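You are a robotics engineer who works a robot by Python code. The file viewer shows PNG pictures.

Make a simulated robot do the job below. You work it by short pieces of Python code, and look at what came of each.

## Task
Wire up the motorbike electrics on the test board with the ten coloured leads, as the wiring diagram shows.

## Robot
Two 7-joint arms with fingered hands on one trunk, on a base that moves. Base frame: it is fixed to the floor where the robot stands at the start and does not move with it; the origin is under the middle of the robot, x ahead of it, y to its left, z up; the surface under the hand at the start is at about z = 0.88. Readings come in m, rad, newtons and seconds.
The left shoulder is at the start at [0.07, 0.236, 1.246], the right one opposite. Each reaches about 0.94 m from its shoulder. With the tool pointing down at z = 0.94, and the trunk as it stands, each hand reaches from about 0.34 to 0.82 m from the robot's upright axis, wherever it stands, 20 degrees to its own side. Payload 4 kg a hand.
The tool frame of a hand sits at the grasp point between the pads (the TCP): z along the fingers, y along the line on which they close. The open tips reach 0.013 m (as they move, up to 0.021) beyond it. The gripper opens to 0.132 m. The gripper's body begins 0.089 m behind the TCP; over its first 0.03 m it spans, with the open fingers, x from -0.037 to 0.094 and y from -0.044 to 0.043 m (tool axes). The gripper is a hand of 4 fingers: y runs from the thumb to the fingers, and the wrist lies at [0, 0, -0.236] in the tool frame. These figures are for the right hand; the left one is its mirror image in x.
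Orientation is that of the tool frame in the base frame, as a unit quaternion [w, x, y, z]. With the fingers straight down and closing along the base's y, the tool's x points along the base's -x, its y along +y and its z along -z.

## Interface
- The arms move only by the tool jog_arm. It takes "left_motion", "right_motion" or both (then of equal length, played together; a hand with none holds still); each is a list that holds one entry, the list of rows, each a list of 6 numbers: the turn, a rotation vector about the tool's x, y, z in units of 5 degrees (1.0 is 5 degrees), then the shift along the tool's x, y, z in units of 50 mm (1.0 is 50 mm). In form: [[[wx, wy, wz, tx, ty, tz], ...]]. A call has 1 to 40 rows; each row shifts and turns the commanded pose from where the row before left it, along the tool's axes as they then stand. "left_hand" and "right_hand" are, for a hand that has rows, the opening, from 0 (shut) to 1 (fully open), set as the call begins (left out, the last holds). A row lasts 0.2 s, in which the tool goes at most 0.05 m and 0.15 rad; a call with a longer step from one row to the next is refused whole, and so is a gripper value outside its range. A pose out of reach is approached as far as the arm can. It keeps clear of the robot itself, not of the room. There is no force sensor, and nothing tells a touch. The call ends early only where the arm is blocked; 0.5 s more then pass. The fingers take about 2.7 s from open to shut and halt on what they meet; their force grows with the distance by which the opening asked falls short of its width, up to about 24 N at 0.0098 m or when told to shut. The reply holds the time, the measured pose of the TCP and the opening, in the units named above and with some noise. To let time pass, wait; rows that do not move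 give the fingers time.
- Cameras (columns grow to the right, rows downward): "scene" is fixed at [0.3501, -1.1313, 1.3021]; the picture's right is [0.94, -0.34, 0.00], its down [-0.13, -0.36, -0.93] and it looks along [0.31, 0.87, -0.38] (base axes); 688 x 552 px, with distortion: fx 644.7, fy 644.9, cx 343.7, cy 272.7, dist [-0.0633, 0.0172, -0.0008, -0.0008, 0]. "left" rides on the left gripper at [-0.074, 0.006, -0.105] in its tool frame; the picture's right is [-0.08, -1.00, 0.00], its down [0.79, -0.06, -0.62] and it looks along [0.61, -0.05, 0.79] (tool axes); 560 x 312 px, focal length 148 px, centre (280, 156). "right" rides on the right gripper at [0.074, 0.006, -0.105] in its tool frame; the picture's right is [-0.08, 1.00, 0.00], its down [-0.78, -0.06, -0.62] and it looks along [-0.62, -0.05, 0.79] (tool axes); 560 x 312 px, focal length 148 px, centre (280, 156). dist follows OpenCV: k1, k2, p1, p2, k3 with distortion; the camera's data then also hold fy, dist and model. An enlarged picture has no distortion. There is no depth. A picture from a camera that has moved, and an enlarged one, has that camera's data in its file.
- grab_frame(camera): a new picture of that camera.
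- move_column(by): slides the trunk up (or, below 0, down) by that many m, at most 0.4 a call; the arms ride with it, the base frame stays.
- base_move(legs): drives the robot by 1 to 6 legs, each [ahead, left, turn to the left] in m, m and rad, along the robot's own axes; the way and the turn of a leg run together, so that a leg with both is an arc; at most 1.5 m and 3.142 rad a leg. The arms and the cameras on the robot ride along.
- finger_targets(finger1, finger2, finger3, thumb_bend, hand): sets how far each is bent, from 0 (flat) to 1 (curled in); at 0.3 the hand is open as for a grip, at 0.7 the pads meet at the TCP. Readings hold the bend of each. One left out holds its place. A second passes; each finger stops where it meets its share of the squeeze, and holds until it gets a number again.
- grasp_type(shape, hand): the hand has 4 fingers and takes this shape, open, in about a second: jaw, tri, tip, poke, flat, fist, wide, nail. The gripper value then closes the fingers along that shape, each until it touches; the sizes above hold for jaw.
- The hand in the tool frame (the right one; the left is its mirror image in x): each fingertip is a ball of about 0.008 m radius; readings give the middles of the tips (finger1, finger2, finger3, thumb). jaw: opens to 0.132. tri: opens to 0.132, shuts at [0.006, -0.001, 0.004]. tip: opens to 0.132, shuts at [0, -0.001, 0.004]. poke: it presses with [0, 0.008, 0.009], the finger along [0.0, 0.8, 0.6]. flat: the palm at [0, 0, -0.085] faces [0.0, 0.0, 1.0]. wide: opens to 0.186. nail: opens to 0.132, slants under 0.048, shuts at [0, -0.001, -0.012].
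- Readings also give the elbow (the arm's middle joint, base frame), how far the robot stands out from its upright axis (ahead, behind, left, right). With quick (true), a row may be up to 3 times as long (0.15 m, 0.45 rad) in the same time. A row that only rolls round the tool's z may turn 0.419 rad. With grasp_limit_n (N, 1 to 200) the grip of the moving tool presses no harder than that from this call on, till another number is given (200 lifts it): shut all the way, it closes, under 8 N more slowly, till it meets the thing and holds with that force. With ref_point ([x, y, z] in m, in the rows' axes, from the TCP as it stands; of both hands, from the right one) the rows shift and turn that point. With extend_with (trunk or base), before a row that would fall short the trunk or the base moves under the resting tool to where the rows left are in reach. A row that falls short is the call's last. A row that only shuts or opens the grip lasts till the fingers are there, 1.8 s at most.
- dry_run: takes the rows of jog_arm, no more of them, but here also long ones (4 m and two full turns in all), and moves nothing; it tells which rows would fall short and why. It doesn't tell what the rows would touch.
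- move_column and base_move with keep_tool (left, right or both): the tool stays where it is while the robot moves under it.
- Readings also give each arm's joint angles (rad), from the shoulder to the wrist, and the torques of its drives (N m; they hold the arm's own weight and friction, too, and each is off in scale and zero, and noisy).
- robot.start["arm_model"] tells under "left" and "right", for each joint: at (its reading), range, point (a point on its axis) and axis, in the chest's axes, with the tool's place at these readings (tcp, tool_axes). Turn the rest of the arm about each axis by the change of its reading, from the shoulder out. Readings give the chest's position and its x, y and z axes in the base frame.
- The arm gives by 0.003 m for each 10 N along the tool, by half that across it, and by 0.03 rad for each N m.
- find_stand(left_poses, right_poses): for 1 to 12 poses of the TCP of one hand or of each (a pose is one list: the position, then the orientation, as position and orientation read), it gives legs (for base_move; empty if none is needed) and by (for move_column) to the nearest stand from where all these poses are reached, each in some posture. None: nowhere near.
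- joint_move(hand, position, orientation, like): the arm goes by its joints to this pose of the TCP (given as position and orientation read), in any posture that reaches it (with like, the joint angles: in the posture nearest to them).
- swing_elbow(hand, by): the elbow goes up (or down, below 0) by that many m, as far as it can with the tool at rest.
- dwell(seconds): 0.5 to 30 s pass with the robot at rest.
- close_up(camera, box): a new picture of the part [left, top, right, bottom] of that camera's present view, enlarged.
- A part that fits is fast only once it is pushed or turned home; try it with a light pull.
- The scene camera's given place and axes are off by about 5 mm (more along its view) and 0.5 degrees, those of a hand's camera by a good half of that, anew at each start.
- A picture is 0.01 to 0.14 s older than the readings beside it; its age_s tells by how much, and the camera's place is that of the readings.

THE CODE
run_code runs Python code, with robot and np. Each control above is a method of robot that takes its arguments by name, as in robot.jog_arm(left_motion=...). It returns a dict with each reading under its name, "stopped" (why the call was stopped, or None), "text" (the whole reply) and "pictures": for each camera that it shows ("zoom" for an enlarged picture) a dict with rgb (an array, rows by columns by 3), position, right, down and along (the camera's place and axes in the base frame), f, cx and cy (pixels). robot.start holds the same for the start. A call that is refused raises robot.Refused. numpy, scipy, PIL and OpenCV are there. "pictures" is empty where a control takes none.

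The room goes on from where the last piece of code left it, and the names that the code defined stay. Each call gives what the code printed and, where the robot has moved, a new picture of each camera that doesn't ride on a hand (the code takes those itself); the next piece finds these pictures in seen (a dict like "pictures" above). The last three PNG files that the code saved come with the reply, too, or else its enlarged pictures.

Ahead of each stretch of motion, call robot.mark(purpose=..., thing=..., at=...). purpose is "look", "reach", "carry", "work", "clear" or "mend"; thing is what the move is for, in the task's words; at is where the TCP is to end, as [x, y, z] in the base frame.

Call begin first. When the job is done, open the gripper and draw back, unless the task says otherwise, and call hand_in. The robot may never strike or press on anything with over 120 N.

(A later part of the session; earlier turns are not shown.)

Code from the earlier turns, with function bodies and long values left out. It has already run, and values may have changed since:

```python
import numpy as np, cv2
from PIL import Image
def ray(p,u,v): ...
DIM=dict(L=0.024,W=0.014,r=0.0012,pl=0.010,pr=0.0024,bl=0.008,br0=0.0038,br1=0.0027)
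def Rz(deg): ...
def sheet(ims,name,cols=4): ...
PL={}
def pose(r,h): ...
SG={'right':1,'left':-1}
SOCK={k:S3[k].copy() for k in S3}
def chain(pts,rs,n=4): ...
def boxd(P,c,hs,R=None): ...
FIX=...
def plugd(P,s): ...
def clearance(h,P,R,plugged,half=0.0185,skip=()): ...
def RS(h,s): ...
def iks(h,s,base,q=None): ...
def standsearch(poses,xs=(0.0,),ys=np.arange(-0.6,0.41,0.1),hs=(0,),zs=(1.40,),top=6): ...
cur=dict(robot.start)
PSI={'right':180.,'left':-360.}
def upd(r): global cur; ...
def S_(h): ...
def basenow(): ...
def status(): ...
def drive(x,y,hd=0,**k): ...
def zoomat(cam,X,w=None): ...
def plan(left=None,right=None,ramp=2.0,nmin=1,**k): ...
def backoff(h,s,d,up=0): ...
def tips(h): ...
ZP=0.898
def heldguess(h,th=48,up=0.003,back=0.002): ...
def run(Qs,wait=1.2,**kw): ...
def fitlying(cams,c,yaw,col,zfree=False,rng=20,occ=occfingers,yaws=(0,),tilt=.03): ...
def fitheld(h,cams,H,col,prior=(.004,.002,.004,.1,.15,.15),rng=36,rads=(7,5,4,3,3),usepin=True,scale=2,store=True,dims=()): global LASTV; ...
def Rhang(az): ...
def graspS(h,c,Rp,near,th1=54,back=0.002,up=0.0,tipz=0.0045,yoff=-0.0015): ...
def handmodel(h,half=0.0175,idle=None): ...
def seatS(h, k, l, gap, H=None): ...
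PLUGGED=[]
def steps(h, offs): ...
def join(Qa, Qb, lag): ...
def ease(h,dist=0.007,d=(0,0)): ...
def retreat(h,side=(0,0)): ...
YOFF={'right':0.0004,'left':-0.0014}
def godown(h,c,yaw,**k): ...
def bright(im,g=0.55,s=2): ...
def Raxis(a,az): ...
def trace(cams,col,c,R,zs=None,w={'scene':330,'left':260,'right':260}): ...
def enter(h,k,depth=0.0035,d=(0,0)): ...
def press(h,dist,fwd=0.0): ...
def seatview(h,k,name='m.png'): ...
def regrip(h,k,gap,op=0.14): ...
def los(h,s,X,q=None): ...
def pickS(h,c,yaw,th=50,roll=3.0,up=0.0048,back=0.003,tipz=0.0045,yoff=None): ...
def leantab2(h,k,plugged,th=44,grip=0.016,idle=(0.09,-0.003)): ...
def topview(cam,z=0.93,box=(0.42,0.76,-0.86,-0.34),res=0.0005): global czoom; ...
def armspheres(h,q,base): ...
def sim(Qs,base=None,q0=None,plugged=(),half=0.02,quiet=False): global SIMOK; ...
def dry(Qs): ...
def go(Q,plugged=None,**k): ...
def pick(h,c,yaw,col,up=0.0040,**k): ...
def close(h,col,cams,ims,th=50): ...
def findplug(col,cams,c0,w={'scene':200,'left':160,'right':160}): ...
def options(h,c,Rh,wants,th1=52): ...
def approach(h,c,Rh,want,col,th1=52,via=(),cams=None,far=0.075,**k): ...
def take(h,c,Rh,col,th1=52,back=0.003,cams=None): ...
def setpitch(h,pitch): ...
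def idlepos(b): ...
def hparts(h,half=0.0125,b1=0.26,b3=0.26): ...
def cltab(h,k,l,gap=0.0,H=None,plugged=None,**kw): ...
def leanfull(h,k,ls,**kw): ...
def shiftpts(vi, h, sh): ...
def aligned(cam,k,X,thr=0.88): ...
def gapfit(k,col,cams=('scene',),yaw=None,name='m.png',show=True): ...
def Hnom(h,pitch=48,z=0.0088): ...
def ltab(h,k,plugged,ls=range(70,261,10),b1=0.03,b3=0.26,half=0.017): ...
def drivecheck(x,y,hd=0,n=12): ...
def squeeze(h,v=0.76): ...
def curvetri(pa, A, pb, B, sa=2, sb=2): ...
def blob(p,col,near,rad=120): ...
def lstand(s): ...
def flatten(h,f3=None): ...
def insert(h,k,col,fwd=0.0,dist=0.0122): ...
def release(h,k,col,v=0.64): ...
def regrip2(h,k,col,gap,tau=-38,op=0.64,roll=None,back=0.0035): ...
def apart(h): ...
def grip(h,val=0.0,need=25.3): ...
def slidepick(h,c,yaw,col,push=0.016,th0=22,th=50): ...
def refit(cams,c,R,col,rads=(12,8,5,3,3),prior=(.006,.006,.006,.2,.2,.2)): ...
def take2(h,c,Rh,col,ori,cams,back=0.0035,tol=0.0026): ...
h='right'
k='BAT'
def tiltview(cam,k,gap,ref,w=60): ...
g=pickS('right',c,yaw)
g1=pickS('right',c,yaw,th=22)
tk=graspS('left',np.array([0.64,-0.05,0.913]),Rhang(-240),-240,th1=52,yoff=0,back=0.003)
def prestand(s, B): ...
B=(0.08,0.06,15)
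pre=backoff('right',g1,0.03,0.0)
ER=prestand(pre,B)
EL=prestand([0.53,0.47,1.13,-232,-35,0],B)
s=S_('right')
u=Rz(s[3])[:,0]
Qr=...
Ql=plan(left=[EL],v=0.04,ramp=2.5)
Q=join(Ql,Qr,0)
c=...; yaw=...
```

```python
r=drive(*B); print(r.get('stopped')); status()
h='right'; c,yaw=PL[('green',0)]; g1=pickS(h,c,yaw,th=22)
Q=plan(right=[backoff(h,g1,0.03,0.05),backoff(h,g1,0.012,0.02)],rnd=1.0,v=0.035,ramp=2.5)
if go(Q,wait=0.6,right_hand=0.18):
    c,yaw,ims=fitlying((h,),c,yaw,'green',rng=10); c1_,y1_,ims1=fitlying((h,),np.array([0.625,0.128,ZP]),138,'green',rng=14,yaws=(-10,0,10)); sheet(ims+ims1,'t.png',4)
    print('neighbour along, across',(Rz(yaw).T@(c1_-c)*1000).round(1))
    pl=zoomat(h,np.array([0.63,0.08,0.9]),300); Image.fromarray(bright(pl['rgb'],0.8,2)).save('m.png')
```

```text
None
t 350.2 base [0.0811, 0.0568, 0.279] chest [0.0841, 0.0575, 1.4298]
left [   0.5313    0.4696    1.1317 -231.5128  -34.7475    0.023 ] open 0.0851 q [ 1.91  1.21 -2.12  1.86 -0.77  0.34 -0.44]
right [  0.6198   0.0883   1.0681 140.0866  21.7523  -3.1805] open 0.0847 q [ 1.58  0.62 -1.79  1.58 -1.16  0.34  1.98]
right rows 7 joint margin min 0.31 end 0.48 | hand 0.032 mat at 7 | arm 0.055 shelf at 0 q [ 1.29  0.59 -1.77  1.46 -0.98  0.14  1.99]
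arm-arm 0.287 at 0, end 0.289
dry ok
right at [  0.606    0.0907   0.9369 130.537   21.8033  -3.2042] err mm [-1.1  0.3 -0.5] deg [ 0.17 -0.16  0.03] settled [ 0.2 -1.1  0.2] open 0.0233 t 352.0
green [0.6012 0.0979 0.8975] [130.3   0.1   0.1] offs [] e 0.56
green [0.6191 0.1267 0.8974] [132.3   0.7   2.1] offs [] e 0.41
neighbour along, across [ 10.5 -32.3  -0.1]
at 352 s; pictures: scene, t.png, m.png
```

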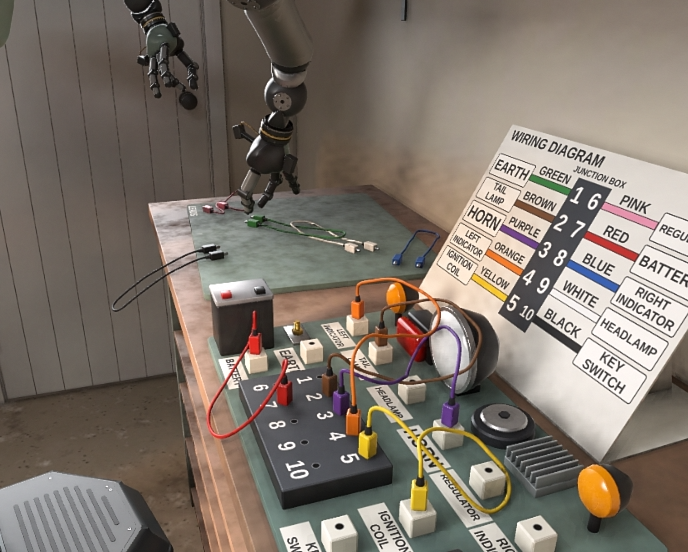

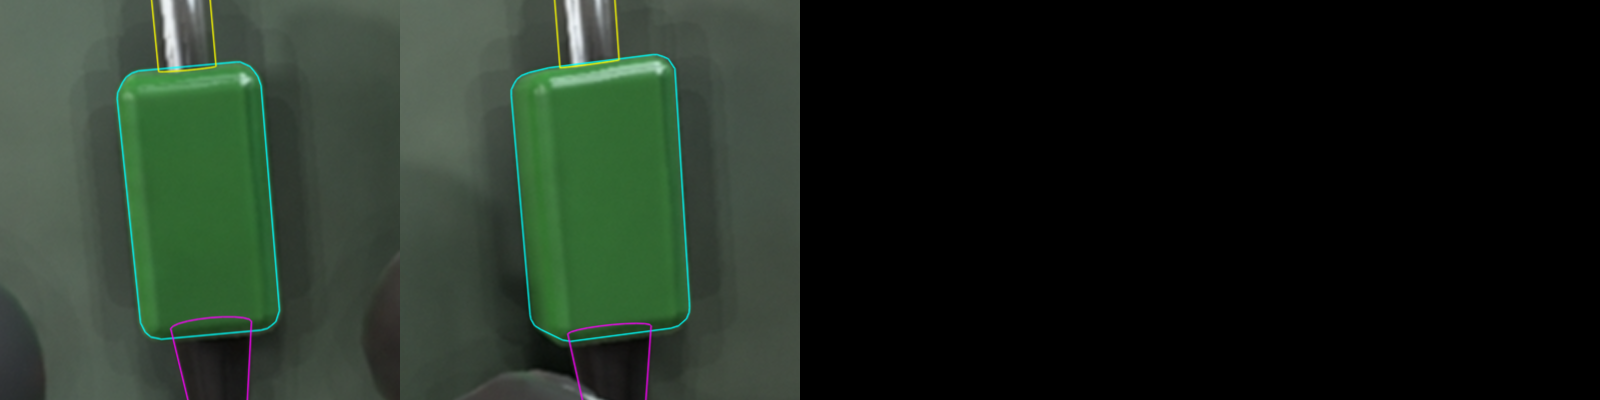

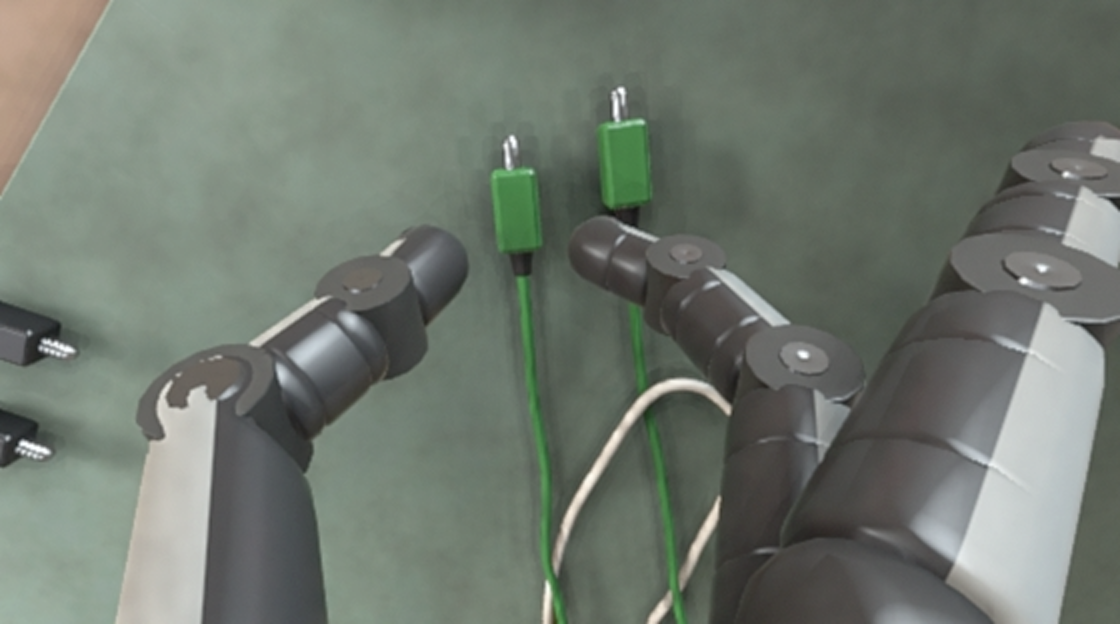

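```python
def pick2(h,c,yaw,col,off=0.0025,th=49,roll=2.4,up=0.0036,back=0.004,via=()):
    yaw=yaw+360*np.round((PSI[h]-yaw)/360); n=Rz(yaw)[:,1]*SG[h]; c=np.r_[c[:2],ZP]; g=pickS(h,c+n*off,yaw,th=th,roll=roll,up=up,back=back)
    robot.mark(purpose='reach',thing=col+' lead, first plug',at=[float(x) for x in g[:3]])
    if not go(plan(**{h:list(via)+[backoff(h,g,0.003,0.011),g]},v=0.012,w=0.11,rnd=0.4,ramp=1.5),wait=0.6): return
    print('tips above mat mm',((tips(h)[:,2]-(ZP-DIM['W']/2))*1000).round(1))
    c2,y2,ims=fitlying((h,),c,yaw,col,rng=10); P,R=pose(cur,h); m=P+R@[0,YOFF[h],0.0045]; e=Rz(y2).T@(m-c2)*1000; print('pinch from the plug centre (along, across, up)',e.round(1),'yaw off %.1f'%(y2-yaw))
    p=zoomat('scene',c2); ims.append(p['rgb'][76:476,144:544]); sheet(ims,'t.png',2); return c2,y2,e
c2,y2,e=pick2('right',c,yaw,'green')
```

```text
right rows 7 joint margin min 0.51 end 0.53 | hand 0.000 mat at 7 | arm 0.090 mat at 7 q [ 1.12  0.48 -1.77  0.93 -0.94  0.77  1.61]
arm-arm 0.287 at 0, end 0.357
dry ok
right at [  0.6041   0.0915   0.9055 132.999   49.2857  -3.8503] err mm [0.5 1.2 1.6] deg [-0.03  0.34 -0.19] settled [-0.2  0.6  0.9] open 0.0234 t 354.3
tips above mat mm [44.3 12.3  9.6 10.8]
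green [0.6014 0.0989 0.8976] [130.3   0.1  -0.3] offs [] e 0.66
pinch from the plug centre (along, across, up) [-4.   2.2  5. ] yaw off 0.1
at 354 s; pictures: scene, t.png
```

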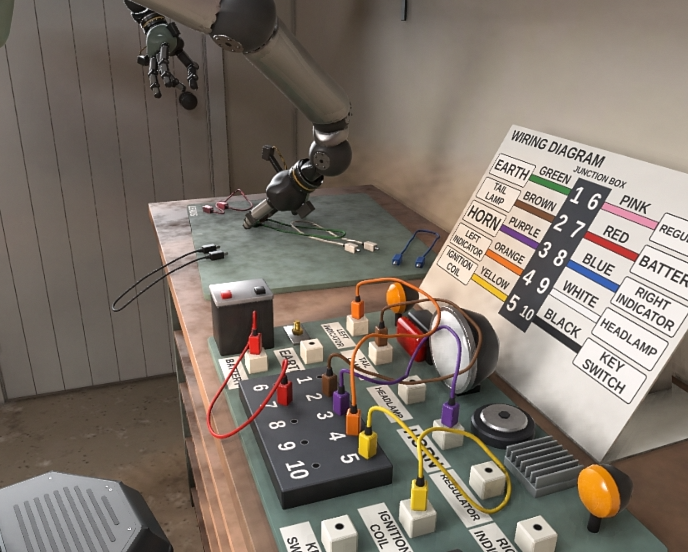

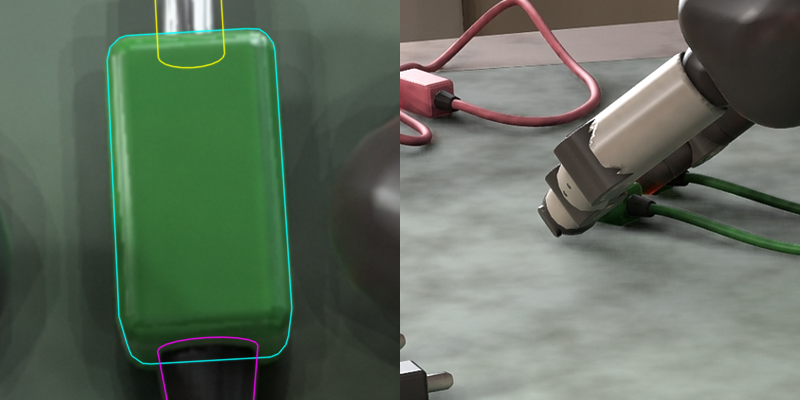

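```python
run(steps(h,[[0,0,-0.0011]]),wait=0.2); squeeze(h); print('tips above mat mm',((tips(h)[:,2]-(ZP-DIM['W']/2))*1000).round(1))
ims=fitheld(h,(h,'scene'),heldguess(h,49,0.0042,0.004),'green'); sheet(ims,'t.png',2)
for i in (0,1): print(PL[('white',i)])
```

```text
right at [  0.6042   0.0914   0.9054 132.9996  49.2668  -3.8564] err mm [ 0.  -0.   1.1] deg [ 0.   -0.02 -0.01] settled [-0.1  0.4  0.8] open 0.0234 t 354.6
right [0.01, 0.64, 0.01, 0.72] tips [[0.0001, 0.0192, 0.0059], [0.0002, -0.0061, 0.0012]] apart 25.7 t 355.7
tips above mat mm [43.4 10.7  8.7 12.7]
green right c [0.6055 0.1003 0.8992] axis [-0.6713  0.7411  0.01  ] | in tool mm [-0.2  6.7  8.5] pitch 48.7 side -2.1 offs [[0.1, -0.1, -0.2]] e 0.49 []
(array([ 0.7399, -0.0986,  0.8973]), np.float64(-61.64075632232797))
(array([ 0.7757, -0.1013,  0.8973]), np.float64(-63.19855307757227))
at 356 s; pictures: scene, t.png
```

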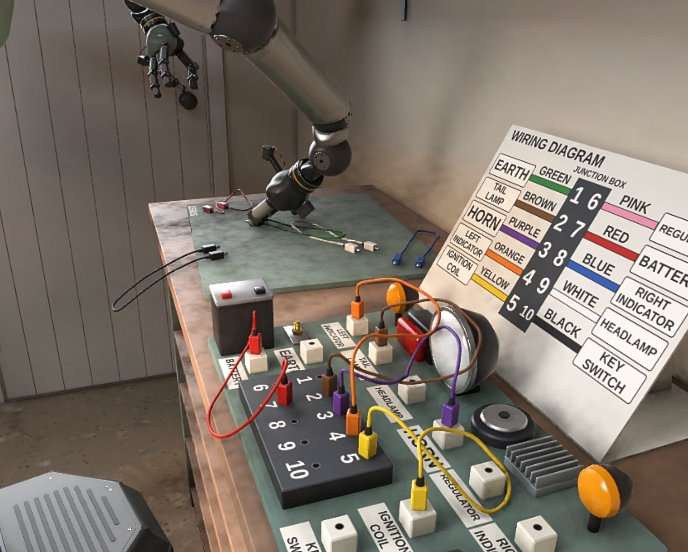

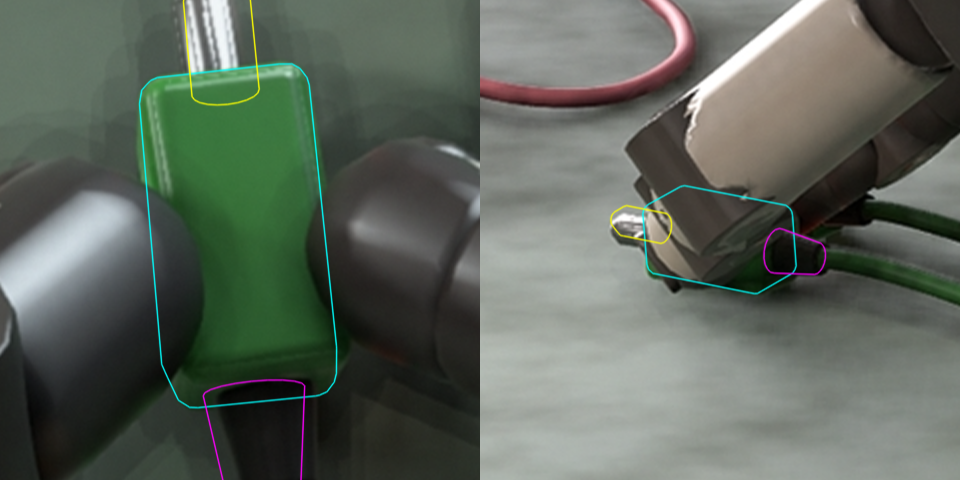

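```python
n=Rz(yaw)[:,1]; robot.mark(purpose='mend',thing='green lead, first plug',at=[0.602,0.089,0.905])
run(steps(h,[n*0,n*0.001,n*0.003+[0,0,0.0004],n*0.003+[0,0,0.0004]]),wait=0.3,right_hand=0.115); print(cur['right_bend'],np.array(cur['right_fingertips'])[[1,3]],'tips above mat mm',((tips(h)[:,2]-(ZP-DIM['W']/2))*1000).round(1))
c2,y2,ims=fitlying((h,),np.r_[c[:2]+n[:2]*0.004,ZP],yaw,'green',rng=10); P,R=pose(cur,h); m=P+R@[0,YOFF[h],0.0045]; print((Rz(y2).T@(m-c2)*1000).round(1))
p=zoomat('scene',c2); ims.append(p['rgb'][76:476,144:544]); sheet(ims,'t.png',2)
```

```text
right at [  0.6021   0.0887   0.9053 133.0979  49.245   -3.9886] err mm [ 0.1 -0.3  0.3] deg [ 0.13 -0.06 -0.17] settled [-2.2 -0.6 -0.4] open 0.0155 t 356.9
[0.01, 0.62, 0.01, 0.7] [[ 0.0006  0.0216  0.0045]
 [ 0.0001 -0.0076  0.0018]] tips above mat mm [44.4 12.9  9.7 12.9]
green [0.5978 0.0949 0.8973] [121.6  -0.    0. ] offs [] e 0.22
[-4.  -0.4  5.1]
at 357 s; pictures: scene, t.png
```

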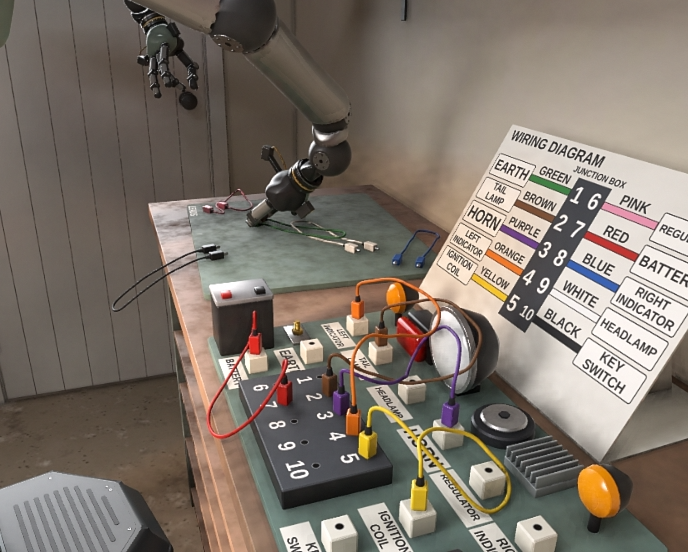

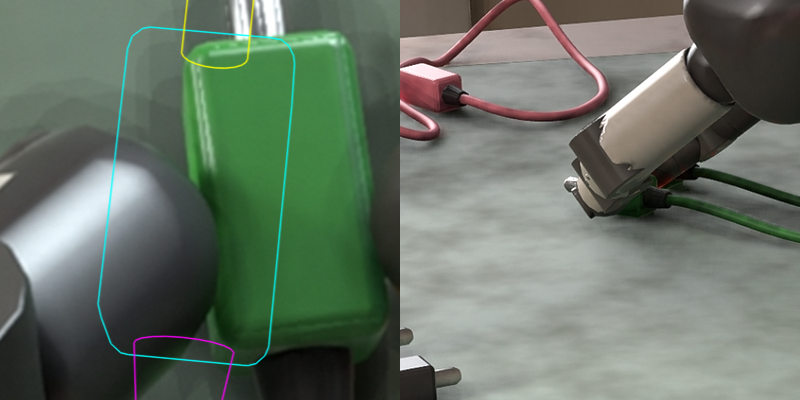

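```python
X=np.array([0.625,0.105,0.9]); a=zoomat('left',X,50); b_=zoomat('right',X,170)
Image.fromarray(np.vstack([bright(a['rgb'],0.7,2),bright(b_['rgb'],0.7,2)])).save('t.png')
```

```text
at 357 s; pictures: t.png
```

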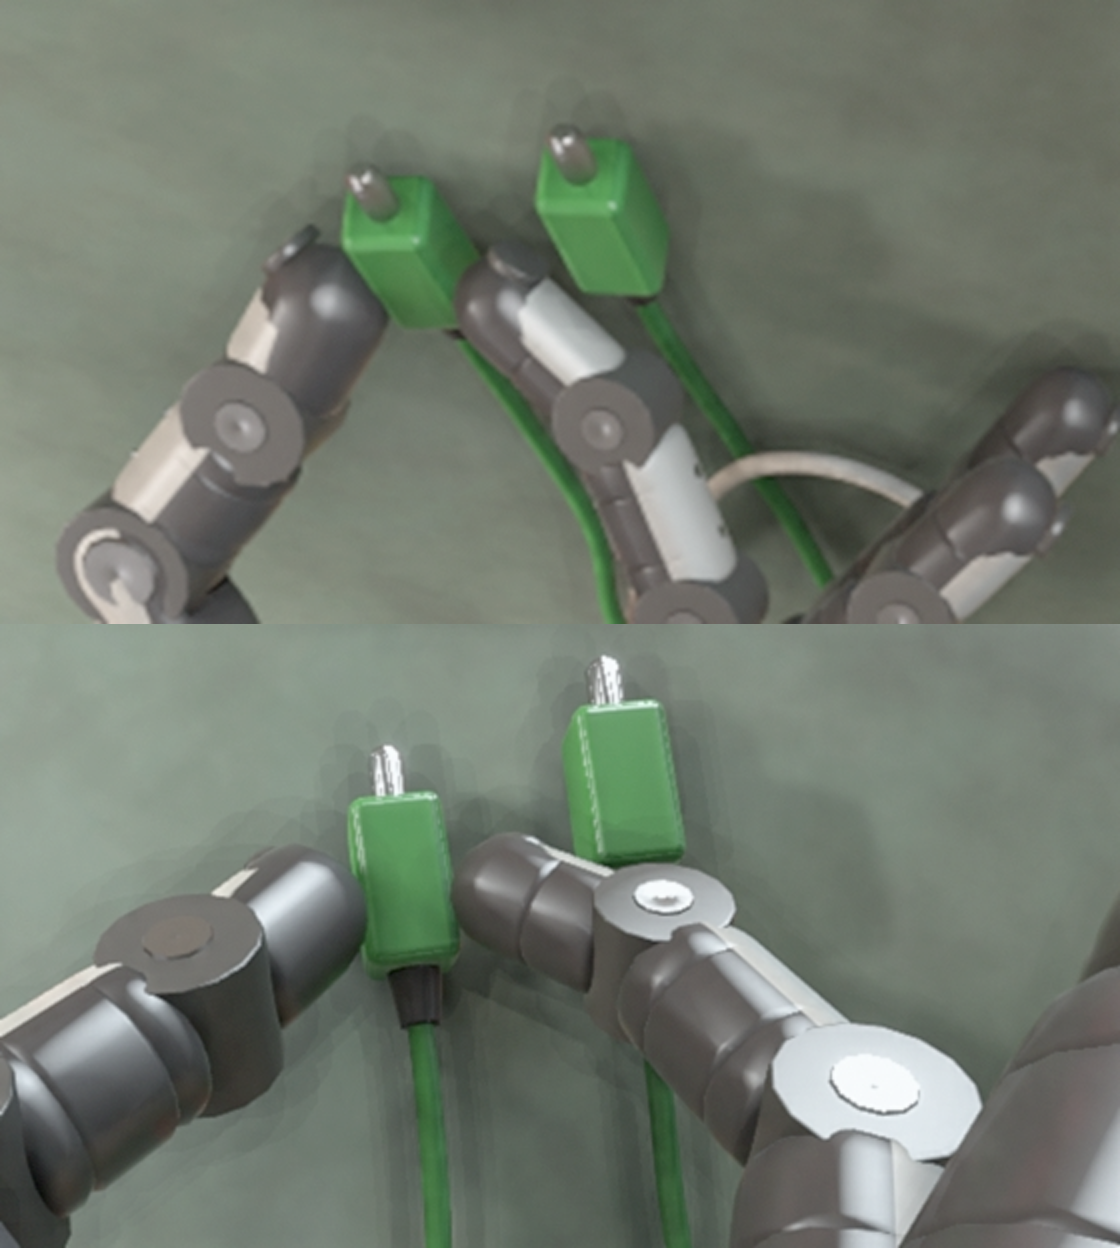

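```python
upd(robot.finger_targets(finger2=0.648,thumb_bend=0.648,hand=h)); print(cur['right_bend'],np.array(cur['right_fingertips'])[[1,3]],S_(h),'tips above mat mm',((tips(h)[:,2]-(ZP-DIM['W']/2))*1000).round(1))
c2,y2,ims=fitlying((h,),np.r_[c[:2]+n[:2]*0.0,ZP],yaw,'green',rng=20); P,R=pose(cur,h); m=P+R@[0,YOFF[h],0.0045]; print((Rz(y2).T@(m-c2)*1000).round(1))
X=np.array([0.615,0.10,0.9]); ims.append(bright(zoomat('left',X,50)['rgb'],0.7,1)); sheet(ims,'t.png',2)
```

```text
[0.01, 0.64, 0.01, 0.63] [[-0.0007  0.0167  0.007 ]
 [-0.0003 -0.0199  0.0028]] [  0.6042   0.0897   0.9057 133.0305  49.2579  -3.842 ] tips above mat mm [44.6 10.4  9.8 11.8]
green [0.5984 0.0956 0.8976] [130.1   0.1   0. ] offs [] e 0.62
[-4.8 -1.2  5.2]
at 358 s; pictures: scene, t.png
```

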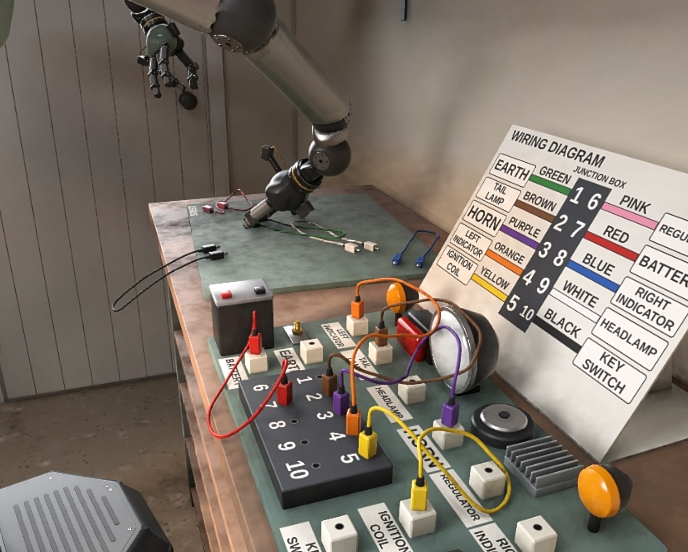

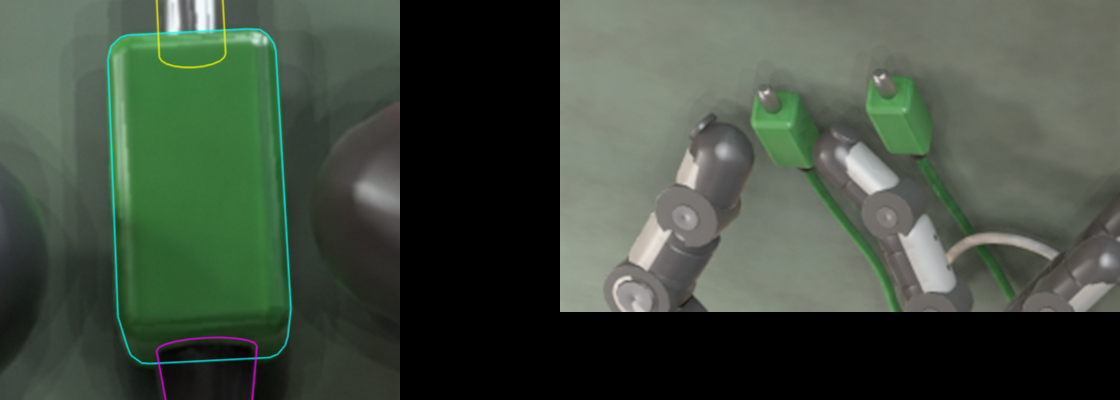

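```python
s=S_(h); g=pickS(h,np.r_[c2[:2],ZP],y2,th=49,roll=3.6,up=0.004,back=0.0035); d=g-s; d[2]=0.0; print(d)
run({h:np.array([s,s+d/2,s+d])},wait=0.4); print('tips above mat mm',((tips(h)[:,2]-(ZP-DIM['W']/2))*1000).round(1))
squeeze(h); print('tips above mat mm',((tips(h)[:,2]-(ZP-DIM['W']/2))*1000).round(1))
ims=fitheld(h,(h,'left'),heldguess(h,49,0.0042,0.004),'green'); sheet(ims,'t.png',2)
```

```text
[-0.0018  0.0002  0.      1.1566 -0.3878 -1.6358]
right at [  0.6026   0.0893   0.9056 134.1431  48.8408  -5.4187] err mm [ 0.2 -0.6 -0.1] deg [-0.04 -0.03  0.06] settled [0.8 0.7 1. ] open 0.1101 t 358.9
tips above mat mm [46.2 10.5 11.8 11.3]
right [0.01, 0.64, 0.01, 0.71] tips [[-0.0001, 0.0182, 0.0055], [0.0004, -0.0072, 0.0022]] apart 25.6 t 360.0
tips above mat mm [45.1 11.1 10.6 12.1]
green right c [0.6016 0.0984 0.8976] axis [-0.673   0.7387 -0.0383] | in tool mm [-1.   6.5 10.1] pitch 51.1 side -2.3 offs [[-0.1, 0.0, -0.1]] e 0.51 []
at 360 s; pictures: scene, t.png
```

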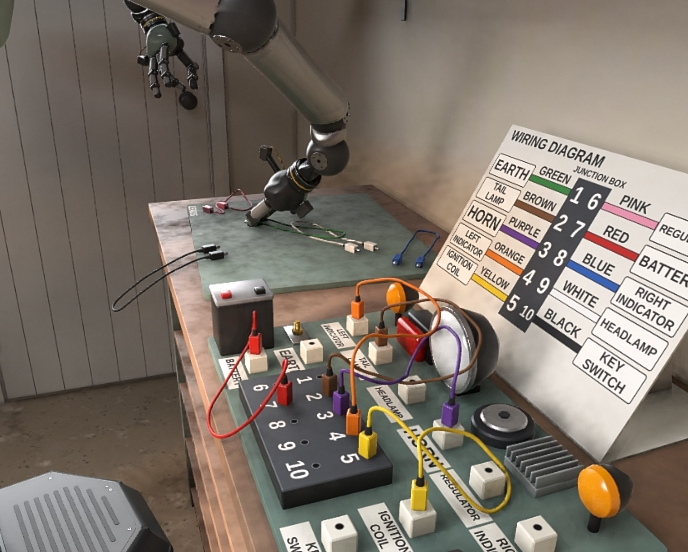

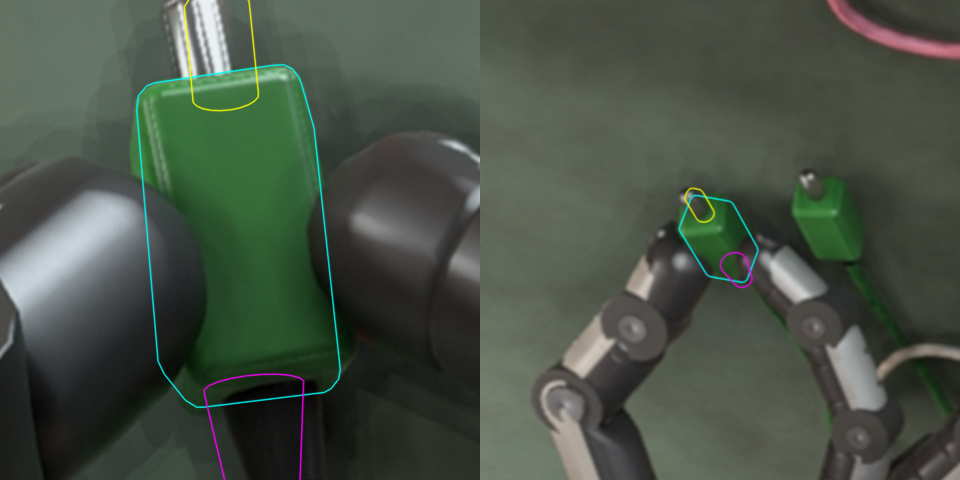

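```python
def hparts(h,half=0.0125,b1=0.26,b3=0.26,yc=0.0):
    A=handmodel(h,half,idlepos(b1)); B=handmodel(h,half,idlepos(b3))
    n=len(chain([(0,0,0)]*4,[.01]*4)); P={'f2':A[:n].copy(),'th':A[n:2*n].copy(),'f1':A[2*n:3*n],'f3':B[3*n:4*n],'body':A[4*n:]}
    for nm in('f2','th'): P[nm][:,1]+=yc*np.interp(P[nm][:,2],[-.089,-.043,-.011,.0045],[0,.45,.75,1])
    return P
def leanall(h,k,ls,**kw):
    for l in ls:
        s=seatS(h,k,l,0.0,kw.get('H')); R=RS(h,s); out=[]
        for nm,S in hparts(h,**{a:b for a,b in kw.items() if a not in('H','plugged')}).items():
            W=S[:,:3]@R.T+s[:3]; skip=('jb','s'+k) if nm in('f2','th') else ()
            d=min([((boxd(W,*FIX[f])-S[:,3]).min(),f) for f in FIX if f not in skip]+[((plugd(W,SOCK[j])-S[:,3]).min(),'p'+j) for j in kw.get('plugged',PLUGGED) if j!=k])
            if d[0]<0.02: out.append('%s %d%s'%(nm,round(d[0]*1000),d[1]))
        print(h[0],k,l,' '.join(out))
leanall('right','1',range(100,130,5),b1=0.03,half=0.017,yc=0.0055); print()
leanall('left','EARTH',range(205,240,5),b1=0.03,half=0.017,H=Hnom('left',54,0.006),plugged=PLUGGED+['1']); print()
leanall('left','EARTH',range(205,240,5),b1=0.03,half=0.017,H=Hnom('left',62,0.006),plugged=PLUGGED+['1'])
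```

```text
r 1 100 f2 9p7 th 13p2 f1 12jb body 17p5
r 1 105 f2 11p7 th 11p2 f1 12jb
r 1 110 f2 14p7 th 8p2 f1 12jb
r 1 115 f2 18p7 th 5p2 f1 11jb f3 16pBAT
r 1 120 th 2p2 f1 12jb f3 13pBAT
r 1 125 th -1p2 f1 16jb f3 10pBAT

l EARTH 205 f2 18p1 th 3bat f1 1p1
l EARTH 210 f2 19p1 th 6bat f1 3p1
l EARTH 215 th 9bat f1 7p1 f3 16pTAIL
l EARTH 220 th 11bat f1 10p1 f3 9pTAIL
l EARTH 225 th 11pBAT f1 13p1 f3 2pTAIL body 14p7
l EARTH 230 th 9pBAT f1 17p1 f3 -3pTAIL body 10p7
l EARTH 235 th 8pBAT f3 -5pTAIL body 10p7

l EARTH 205 th 1bat f1 5p1
l EARTH 210 th 4bat f1 9p1
l EARTH 215 th 7bat f1 13p1 f3 14pTAIL
l EARTH 220 th 10bat f1 18p1 f3 7pTAIL
l EARTH 225 th 13bat f3 0pTAIL
l EARTH 230 th 15pBAT f3 -6pTAIL
l EARTH 235 th 13pBAT f3 -7pTAIL
at 360 s; pictures: none, as the robot has not moved
```

```python
robot.mark(purpose='carry',thing='green lead',at=[0.68,0.06,1.33])
run(steps(h,[[0,0,0.005],[0.002,-0.002,0.016],[0.005,-0.004,0.03]]),wait=0.0)
Q=plan(right=[np.array([0.64,0.065,1.03,115,49,-2]),np.array([0.672,0.06,1.16,95,50,0]),np.array([0.678,0.06,1.255,86,52,0])],rnd=1.0,v=0.032,ramp=2.5)
go(Q,wait=0.4,right_hand=0.0); print(np.array(cur['right_fingertips'])[[1,3]])
X=np.array([0.675,0.05,0.93]); p=zoomat('scene',X,120); Image.fromarray(bright(p['rgb'],0.8,2)).save('m.png'); Image.fromarray(np.vstack([bright(zoomat('right',X)['rgb'],0.8,2),bright(zoomat('left',X)['rgb'],0.8,2)])).save('t.png')
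```

```text
right at [  0.6054   0.0856   0.9342 134.1941  48.8026  -5.4473] err mm [-0.4  1.  -0.4] deg [ 0.07 -0.16 -0.17] settled [0.2 0.3 0.3] open 0.0973 t 361.1
right rows 13 joint margin min 0.23 end 0.23 | hand 0.030 mat at 0 | arm 0.057 shelf at 9 q [ 1.27  1.1  -1.09  1.87 -0.98  0.33  2.77]
arm-arm 0.345 at 0, end 0.379
dry ok
right at [ 0.677   0.0591  1.256  86.1348 51.8392  0.2294] err mm [-1.  -0.9  1. ] deg [ 0.13 -0.16  0.23] settled [-2.1 -0.4 -0.1] open 0.0093 t 364.1
[[ 0.      0.0156  0.0049]
 [ 0.0004 -0.0072  0.0022]]
at 365 s; pictures: scene, m.png, t.png
```

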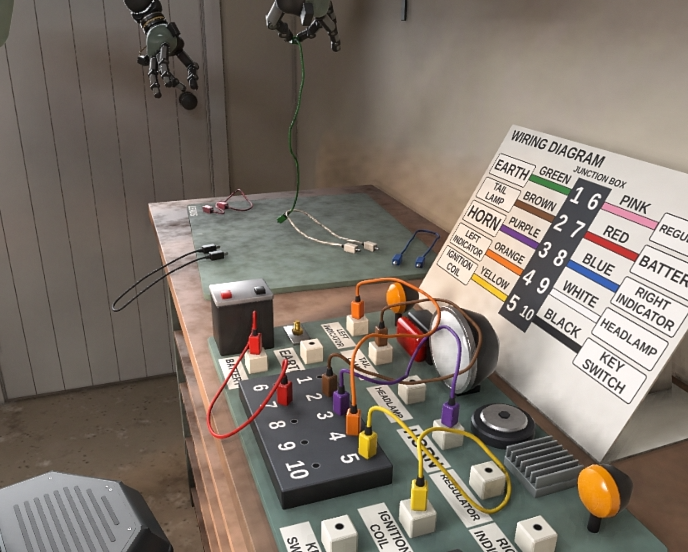

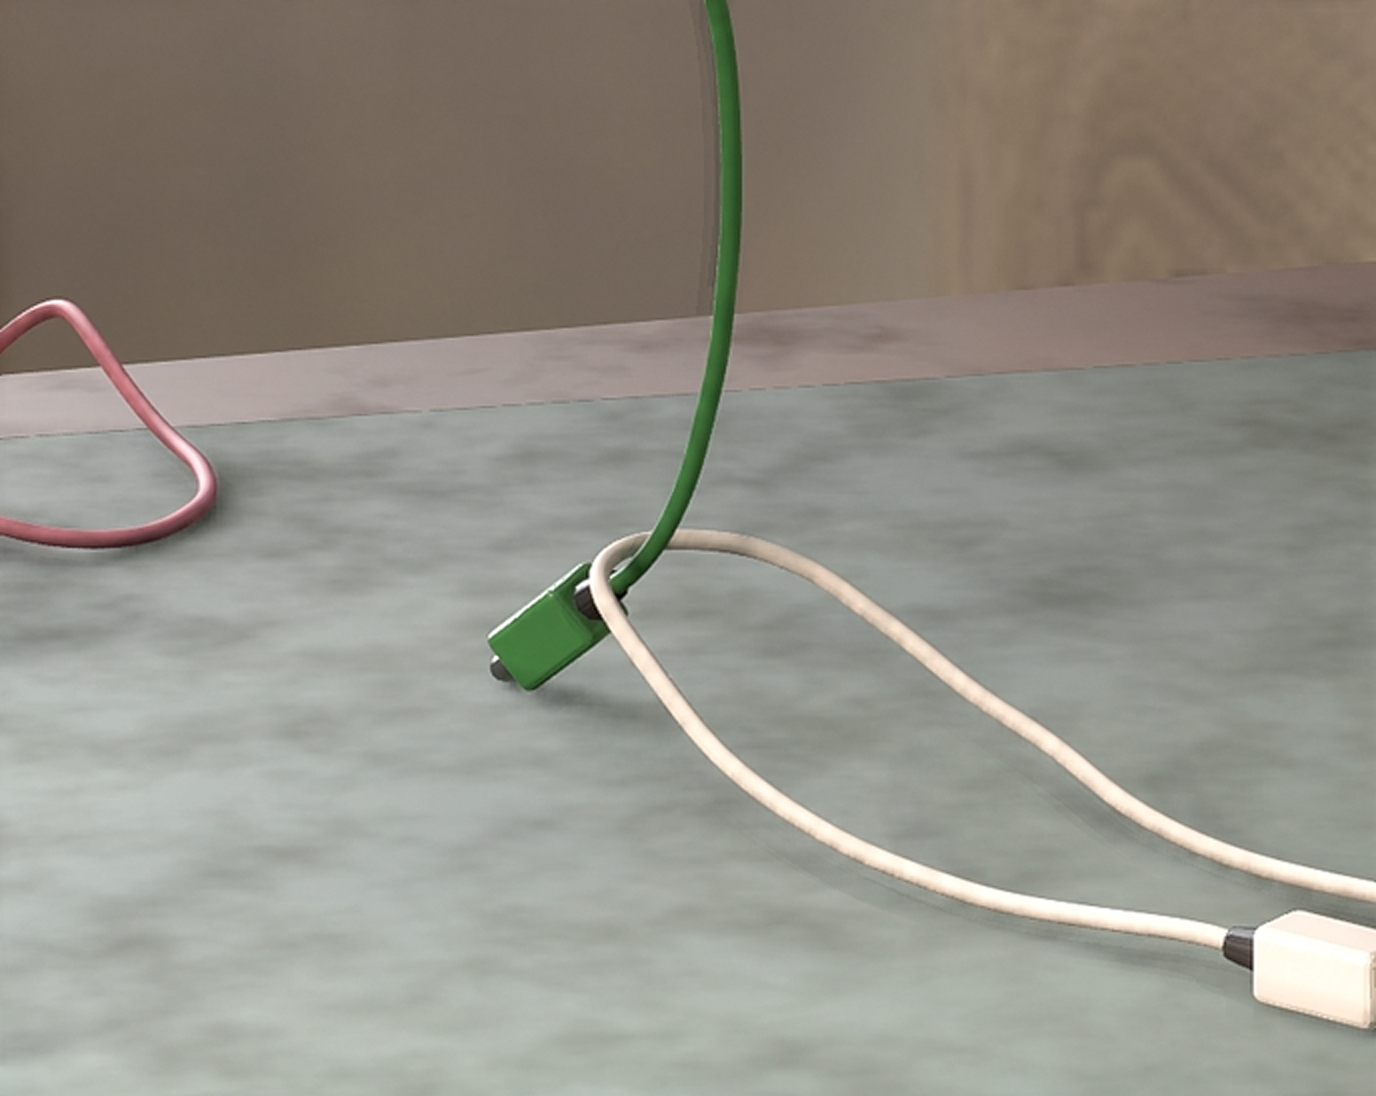

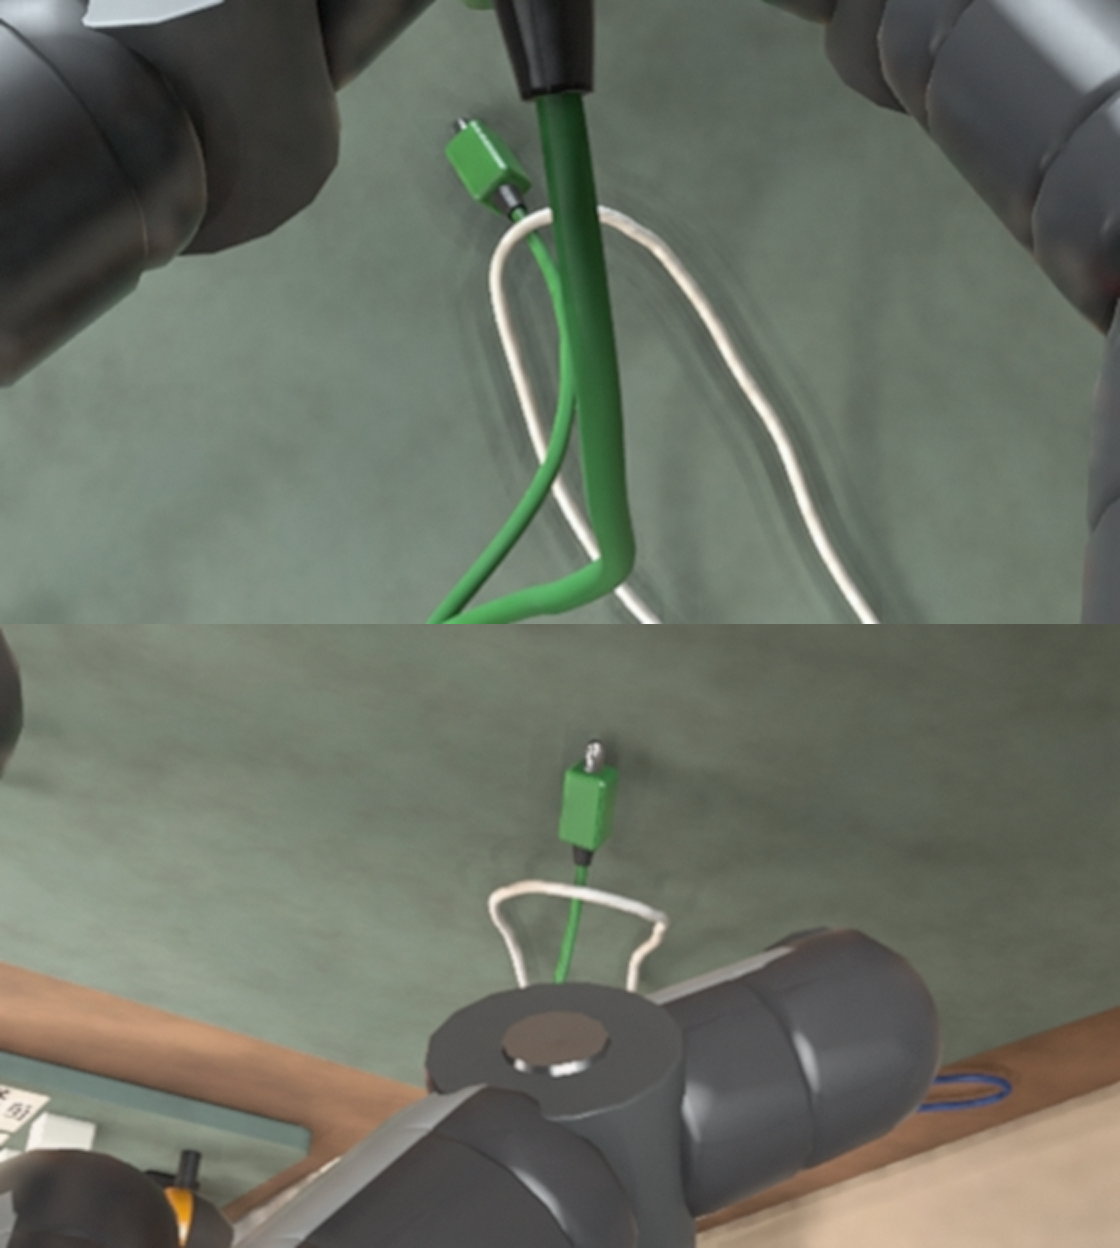

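```python
Q=plan(right=[np.array([0.695,0.02,1.275,80,54,-4.]),np.array([0.695,0.01,1.33,78,55,-6.])],v=0.014,rnd=0.8,ramp=1.5)
print(np.round([clearance('right',s[:3],RS('right',s),[],0.014)[0] for s in Q['right']],3))
go(Q,wait=0.8)
X=np.array([0.685,0.03,0.94]); p=zoomat('scene',X,120); Image.fromarray(bright(p['rgb'],0.8,2)).save('m.png'); Image.fromarray(np.vstack([bright(zoomat('right',X)['rgb'],0.8,2),bright(zoomat('left',X)['rgb'],0.8,2)])).save('t.png')
```

```text
[0.066 0.068 0.074 0.075 0.074 0.073 0.064 0.053 0.044 0.041]
right rows 9 joint margin min 0.03 end 0.03 | hand 0.041 shelf at 9 | arm 0.060 shelf at 0 q [ 1.31  1.26 -0.99  2.   -0.95  0.25  2.97]
arm-arm 0.378 at 0, end 0.447
dry ok
right at [ 0.6948  0.0098  1.329  77.9151 54.9308 -6.1415] err mm [-0.2 -0.2 -1. ] deg [-0.08 -0.07 -0.14] settled [-0.4 -0.2 -0.7] open 0.0098 t 367.0
at 369 s; pictures: scene, m.png, t.png
```

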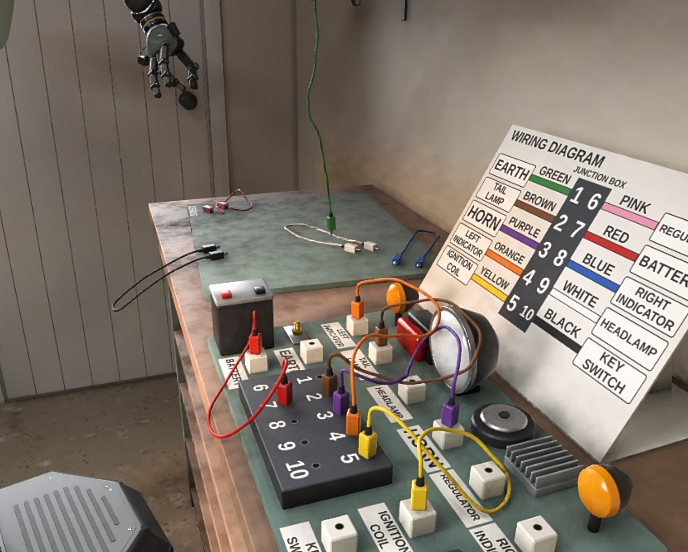

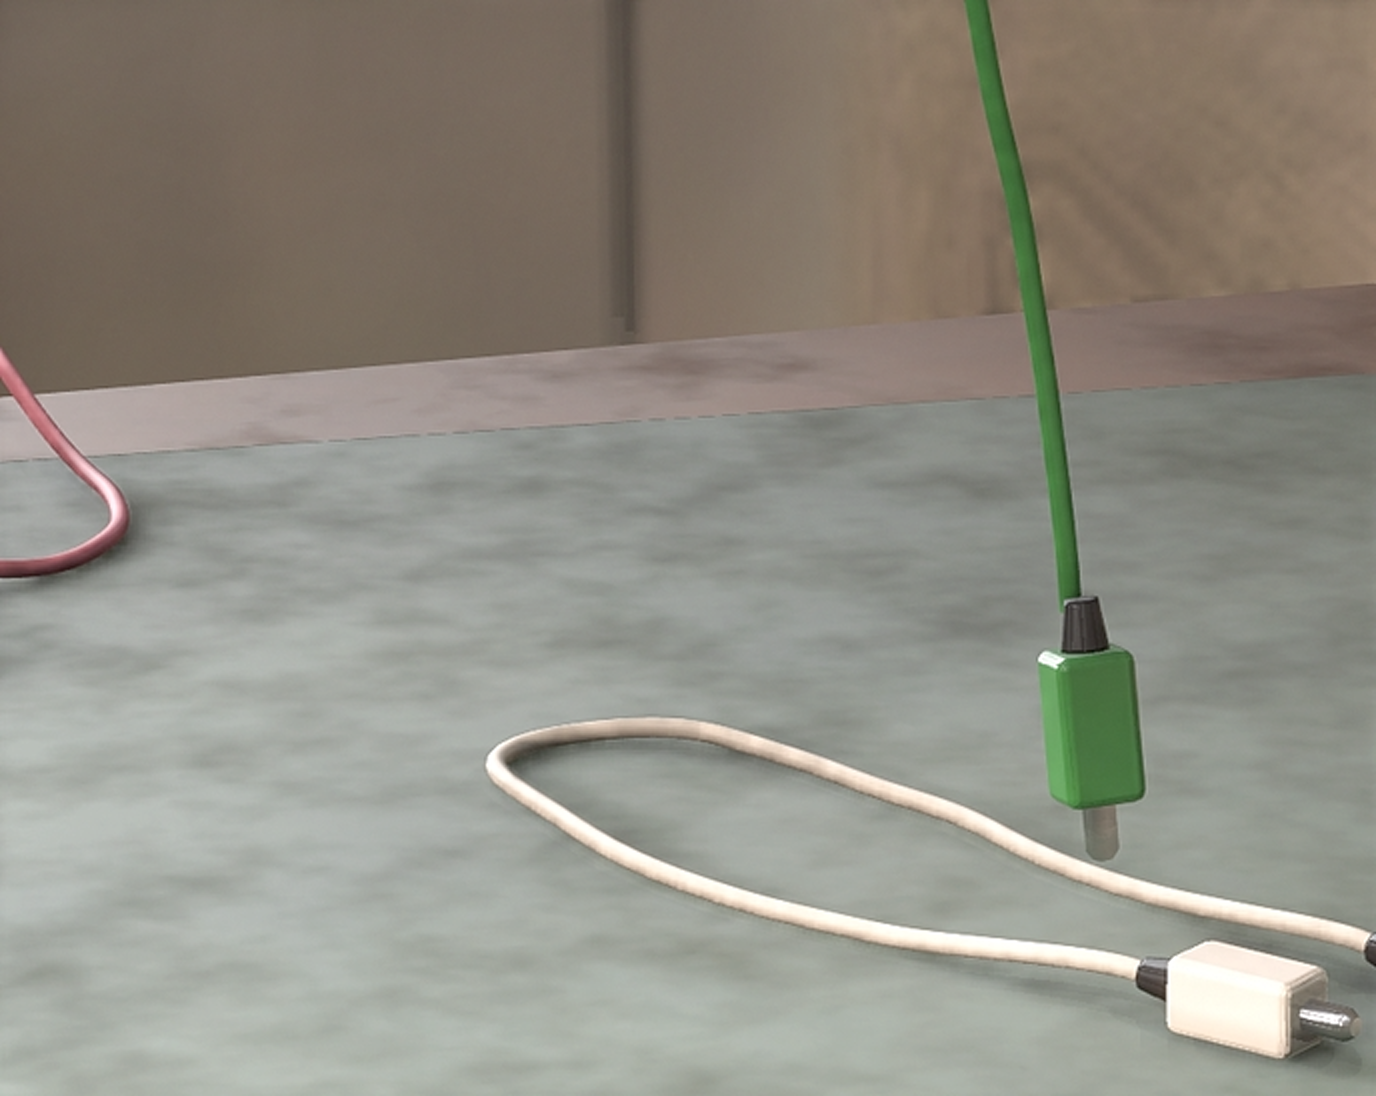

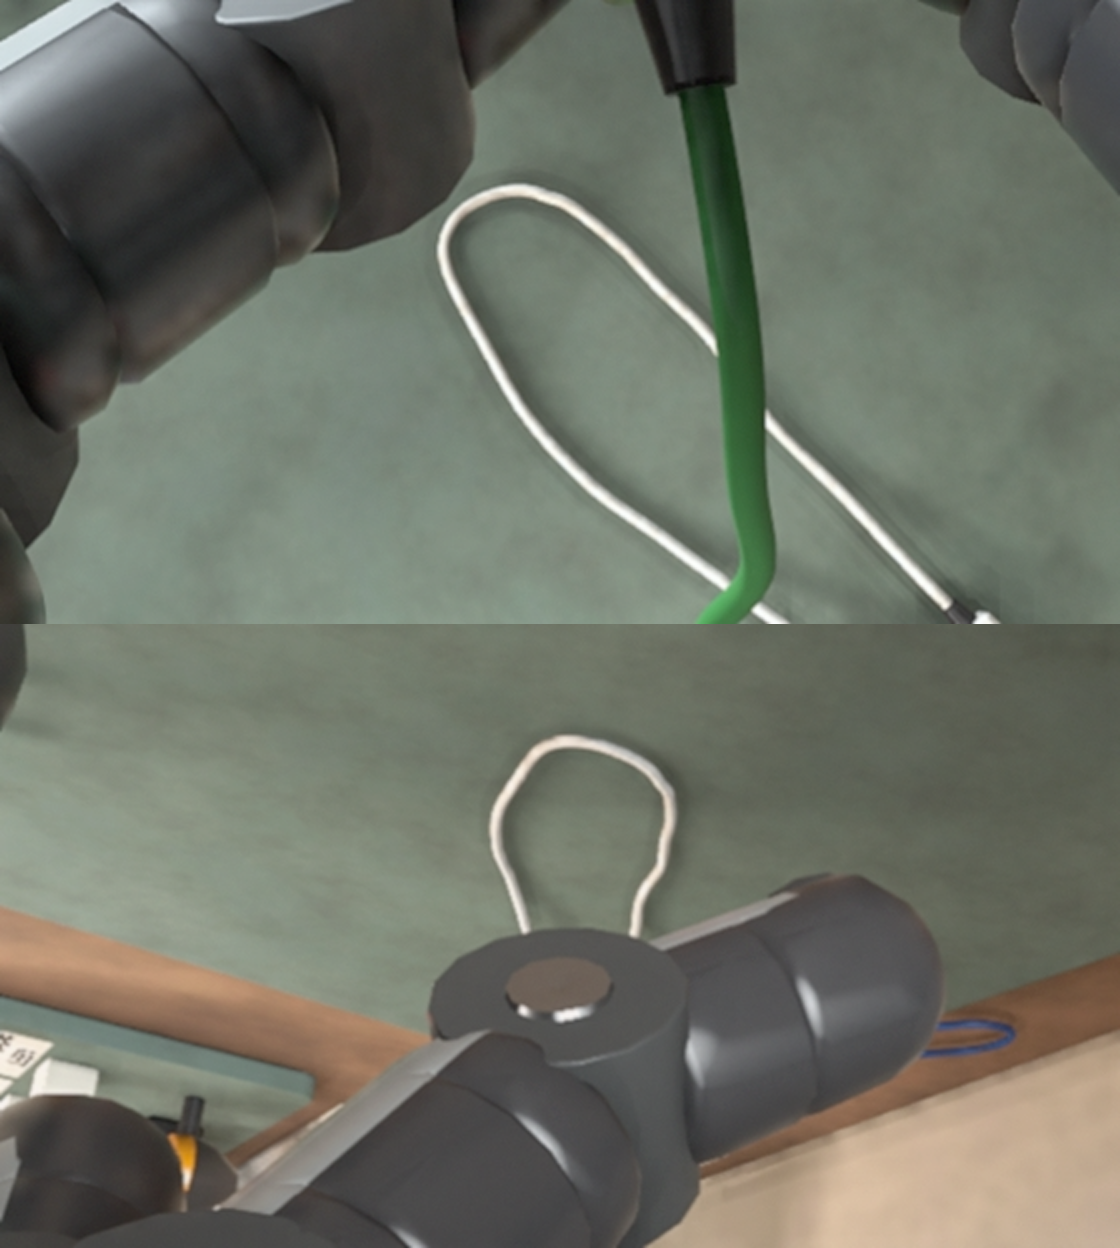

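```python
o_,d_=ray(p,1092/2,728/2); c=o_+d_*(-0.06-o_[1])/d_[1]; print(c)
ps=zoomat('scene',c); pr=zoomat('right',c); sheet([ps['rgb'],pr['rgb']],'t.png',2); b=basenow()
for X in([0.60,0.06],[0.58,0.0],[0.62,0.0],[0.56,0.08]):
    cc=np.array(X+[0.915])
    print(X,[ (w,round(float(iks('left',graspS('left',cc,Rhang(w),w,th1=56,yoff=0,back=0.003),b)[0]),2)) for w in range(-285,-170,15)])
    print('  right',[(ps_,ta,round(float(iks('right',np.r_[X[0],X[1]+0.05,1.31,ps_,ta,0],b)[0]),2)) for ps_,ta in((90,50),(100,50),(110,45),(120,45),(130,45))])
```

```text
[ 0.7266 -0.06    0.9316]
[0.6, 0.06] [(-285, 0.35), (-270, 0.41), (-255, 0.5), (-240, 0.61), (-225, 0.67), (-210, 0.64), (-195, 0.58), (-180, 0.51)]
  right [(90, 50, 0.05), (100, 50, 0.2), (110, 45, 0.32), (120, 45, 0.31), (130, 45, 0.31)]
[0.58, 0.0] [(-285, 0.28), (-270, 0.43), (-255, 0.51), (-240, 0.55), (-225, 0.56), (-210, 0.52), (-195, 0.46), (-180, 0.39)]
  right [(90, 50, 0.05), (100, 50, 0.22), (110, 45, 0.3), (120, 45, 0.28), (130, 45, 0.27)]
[0.62, 0.0] [(-285, 0.12), (-270, 0.31), (-255, 0.42), (-240, 0.48), (-225, 0.5), (-210, 0.47), (-195, 0.41), (-180, 0.33)]
  right [(90, 50, 0.13), (100, 50, 0.3), (110, 45, 0.29), (120, 45, 0.28), (130, 45, 0.27)]
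[0.56, 0.08] [(-285, 0.36), (-270, 0.42), (-255, 0.5), (-240, 0.62), (-225, 0.76), (-210, 0.75), (-195, 0.68), (-180, 0.61)]
  right [(90, 50, -1.0), (100, 50, 0.1), (110, 45, 0.23), (120, 45, 0.33), (130, 45, 0.32)]
at 371 s; pictures: t.png
```

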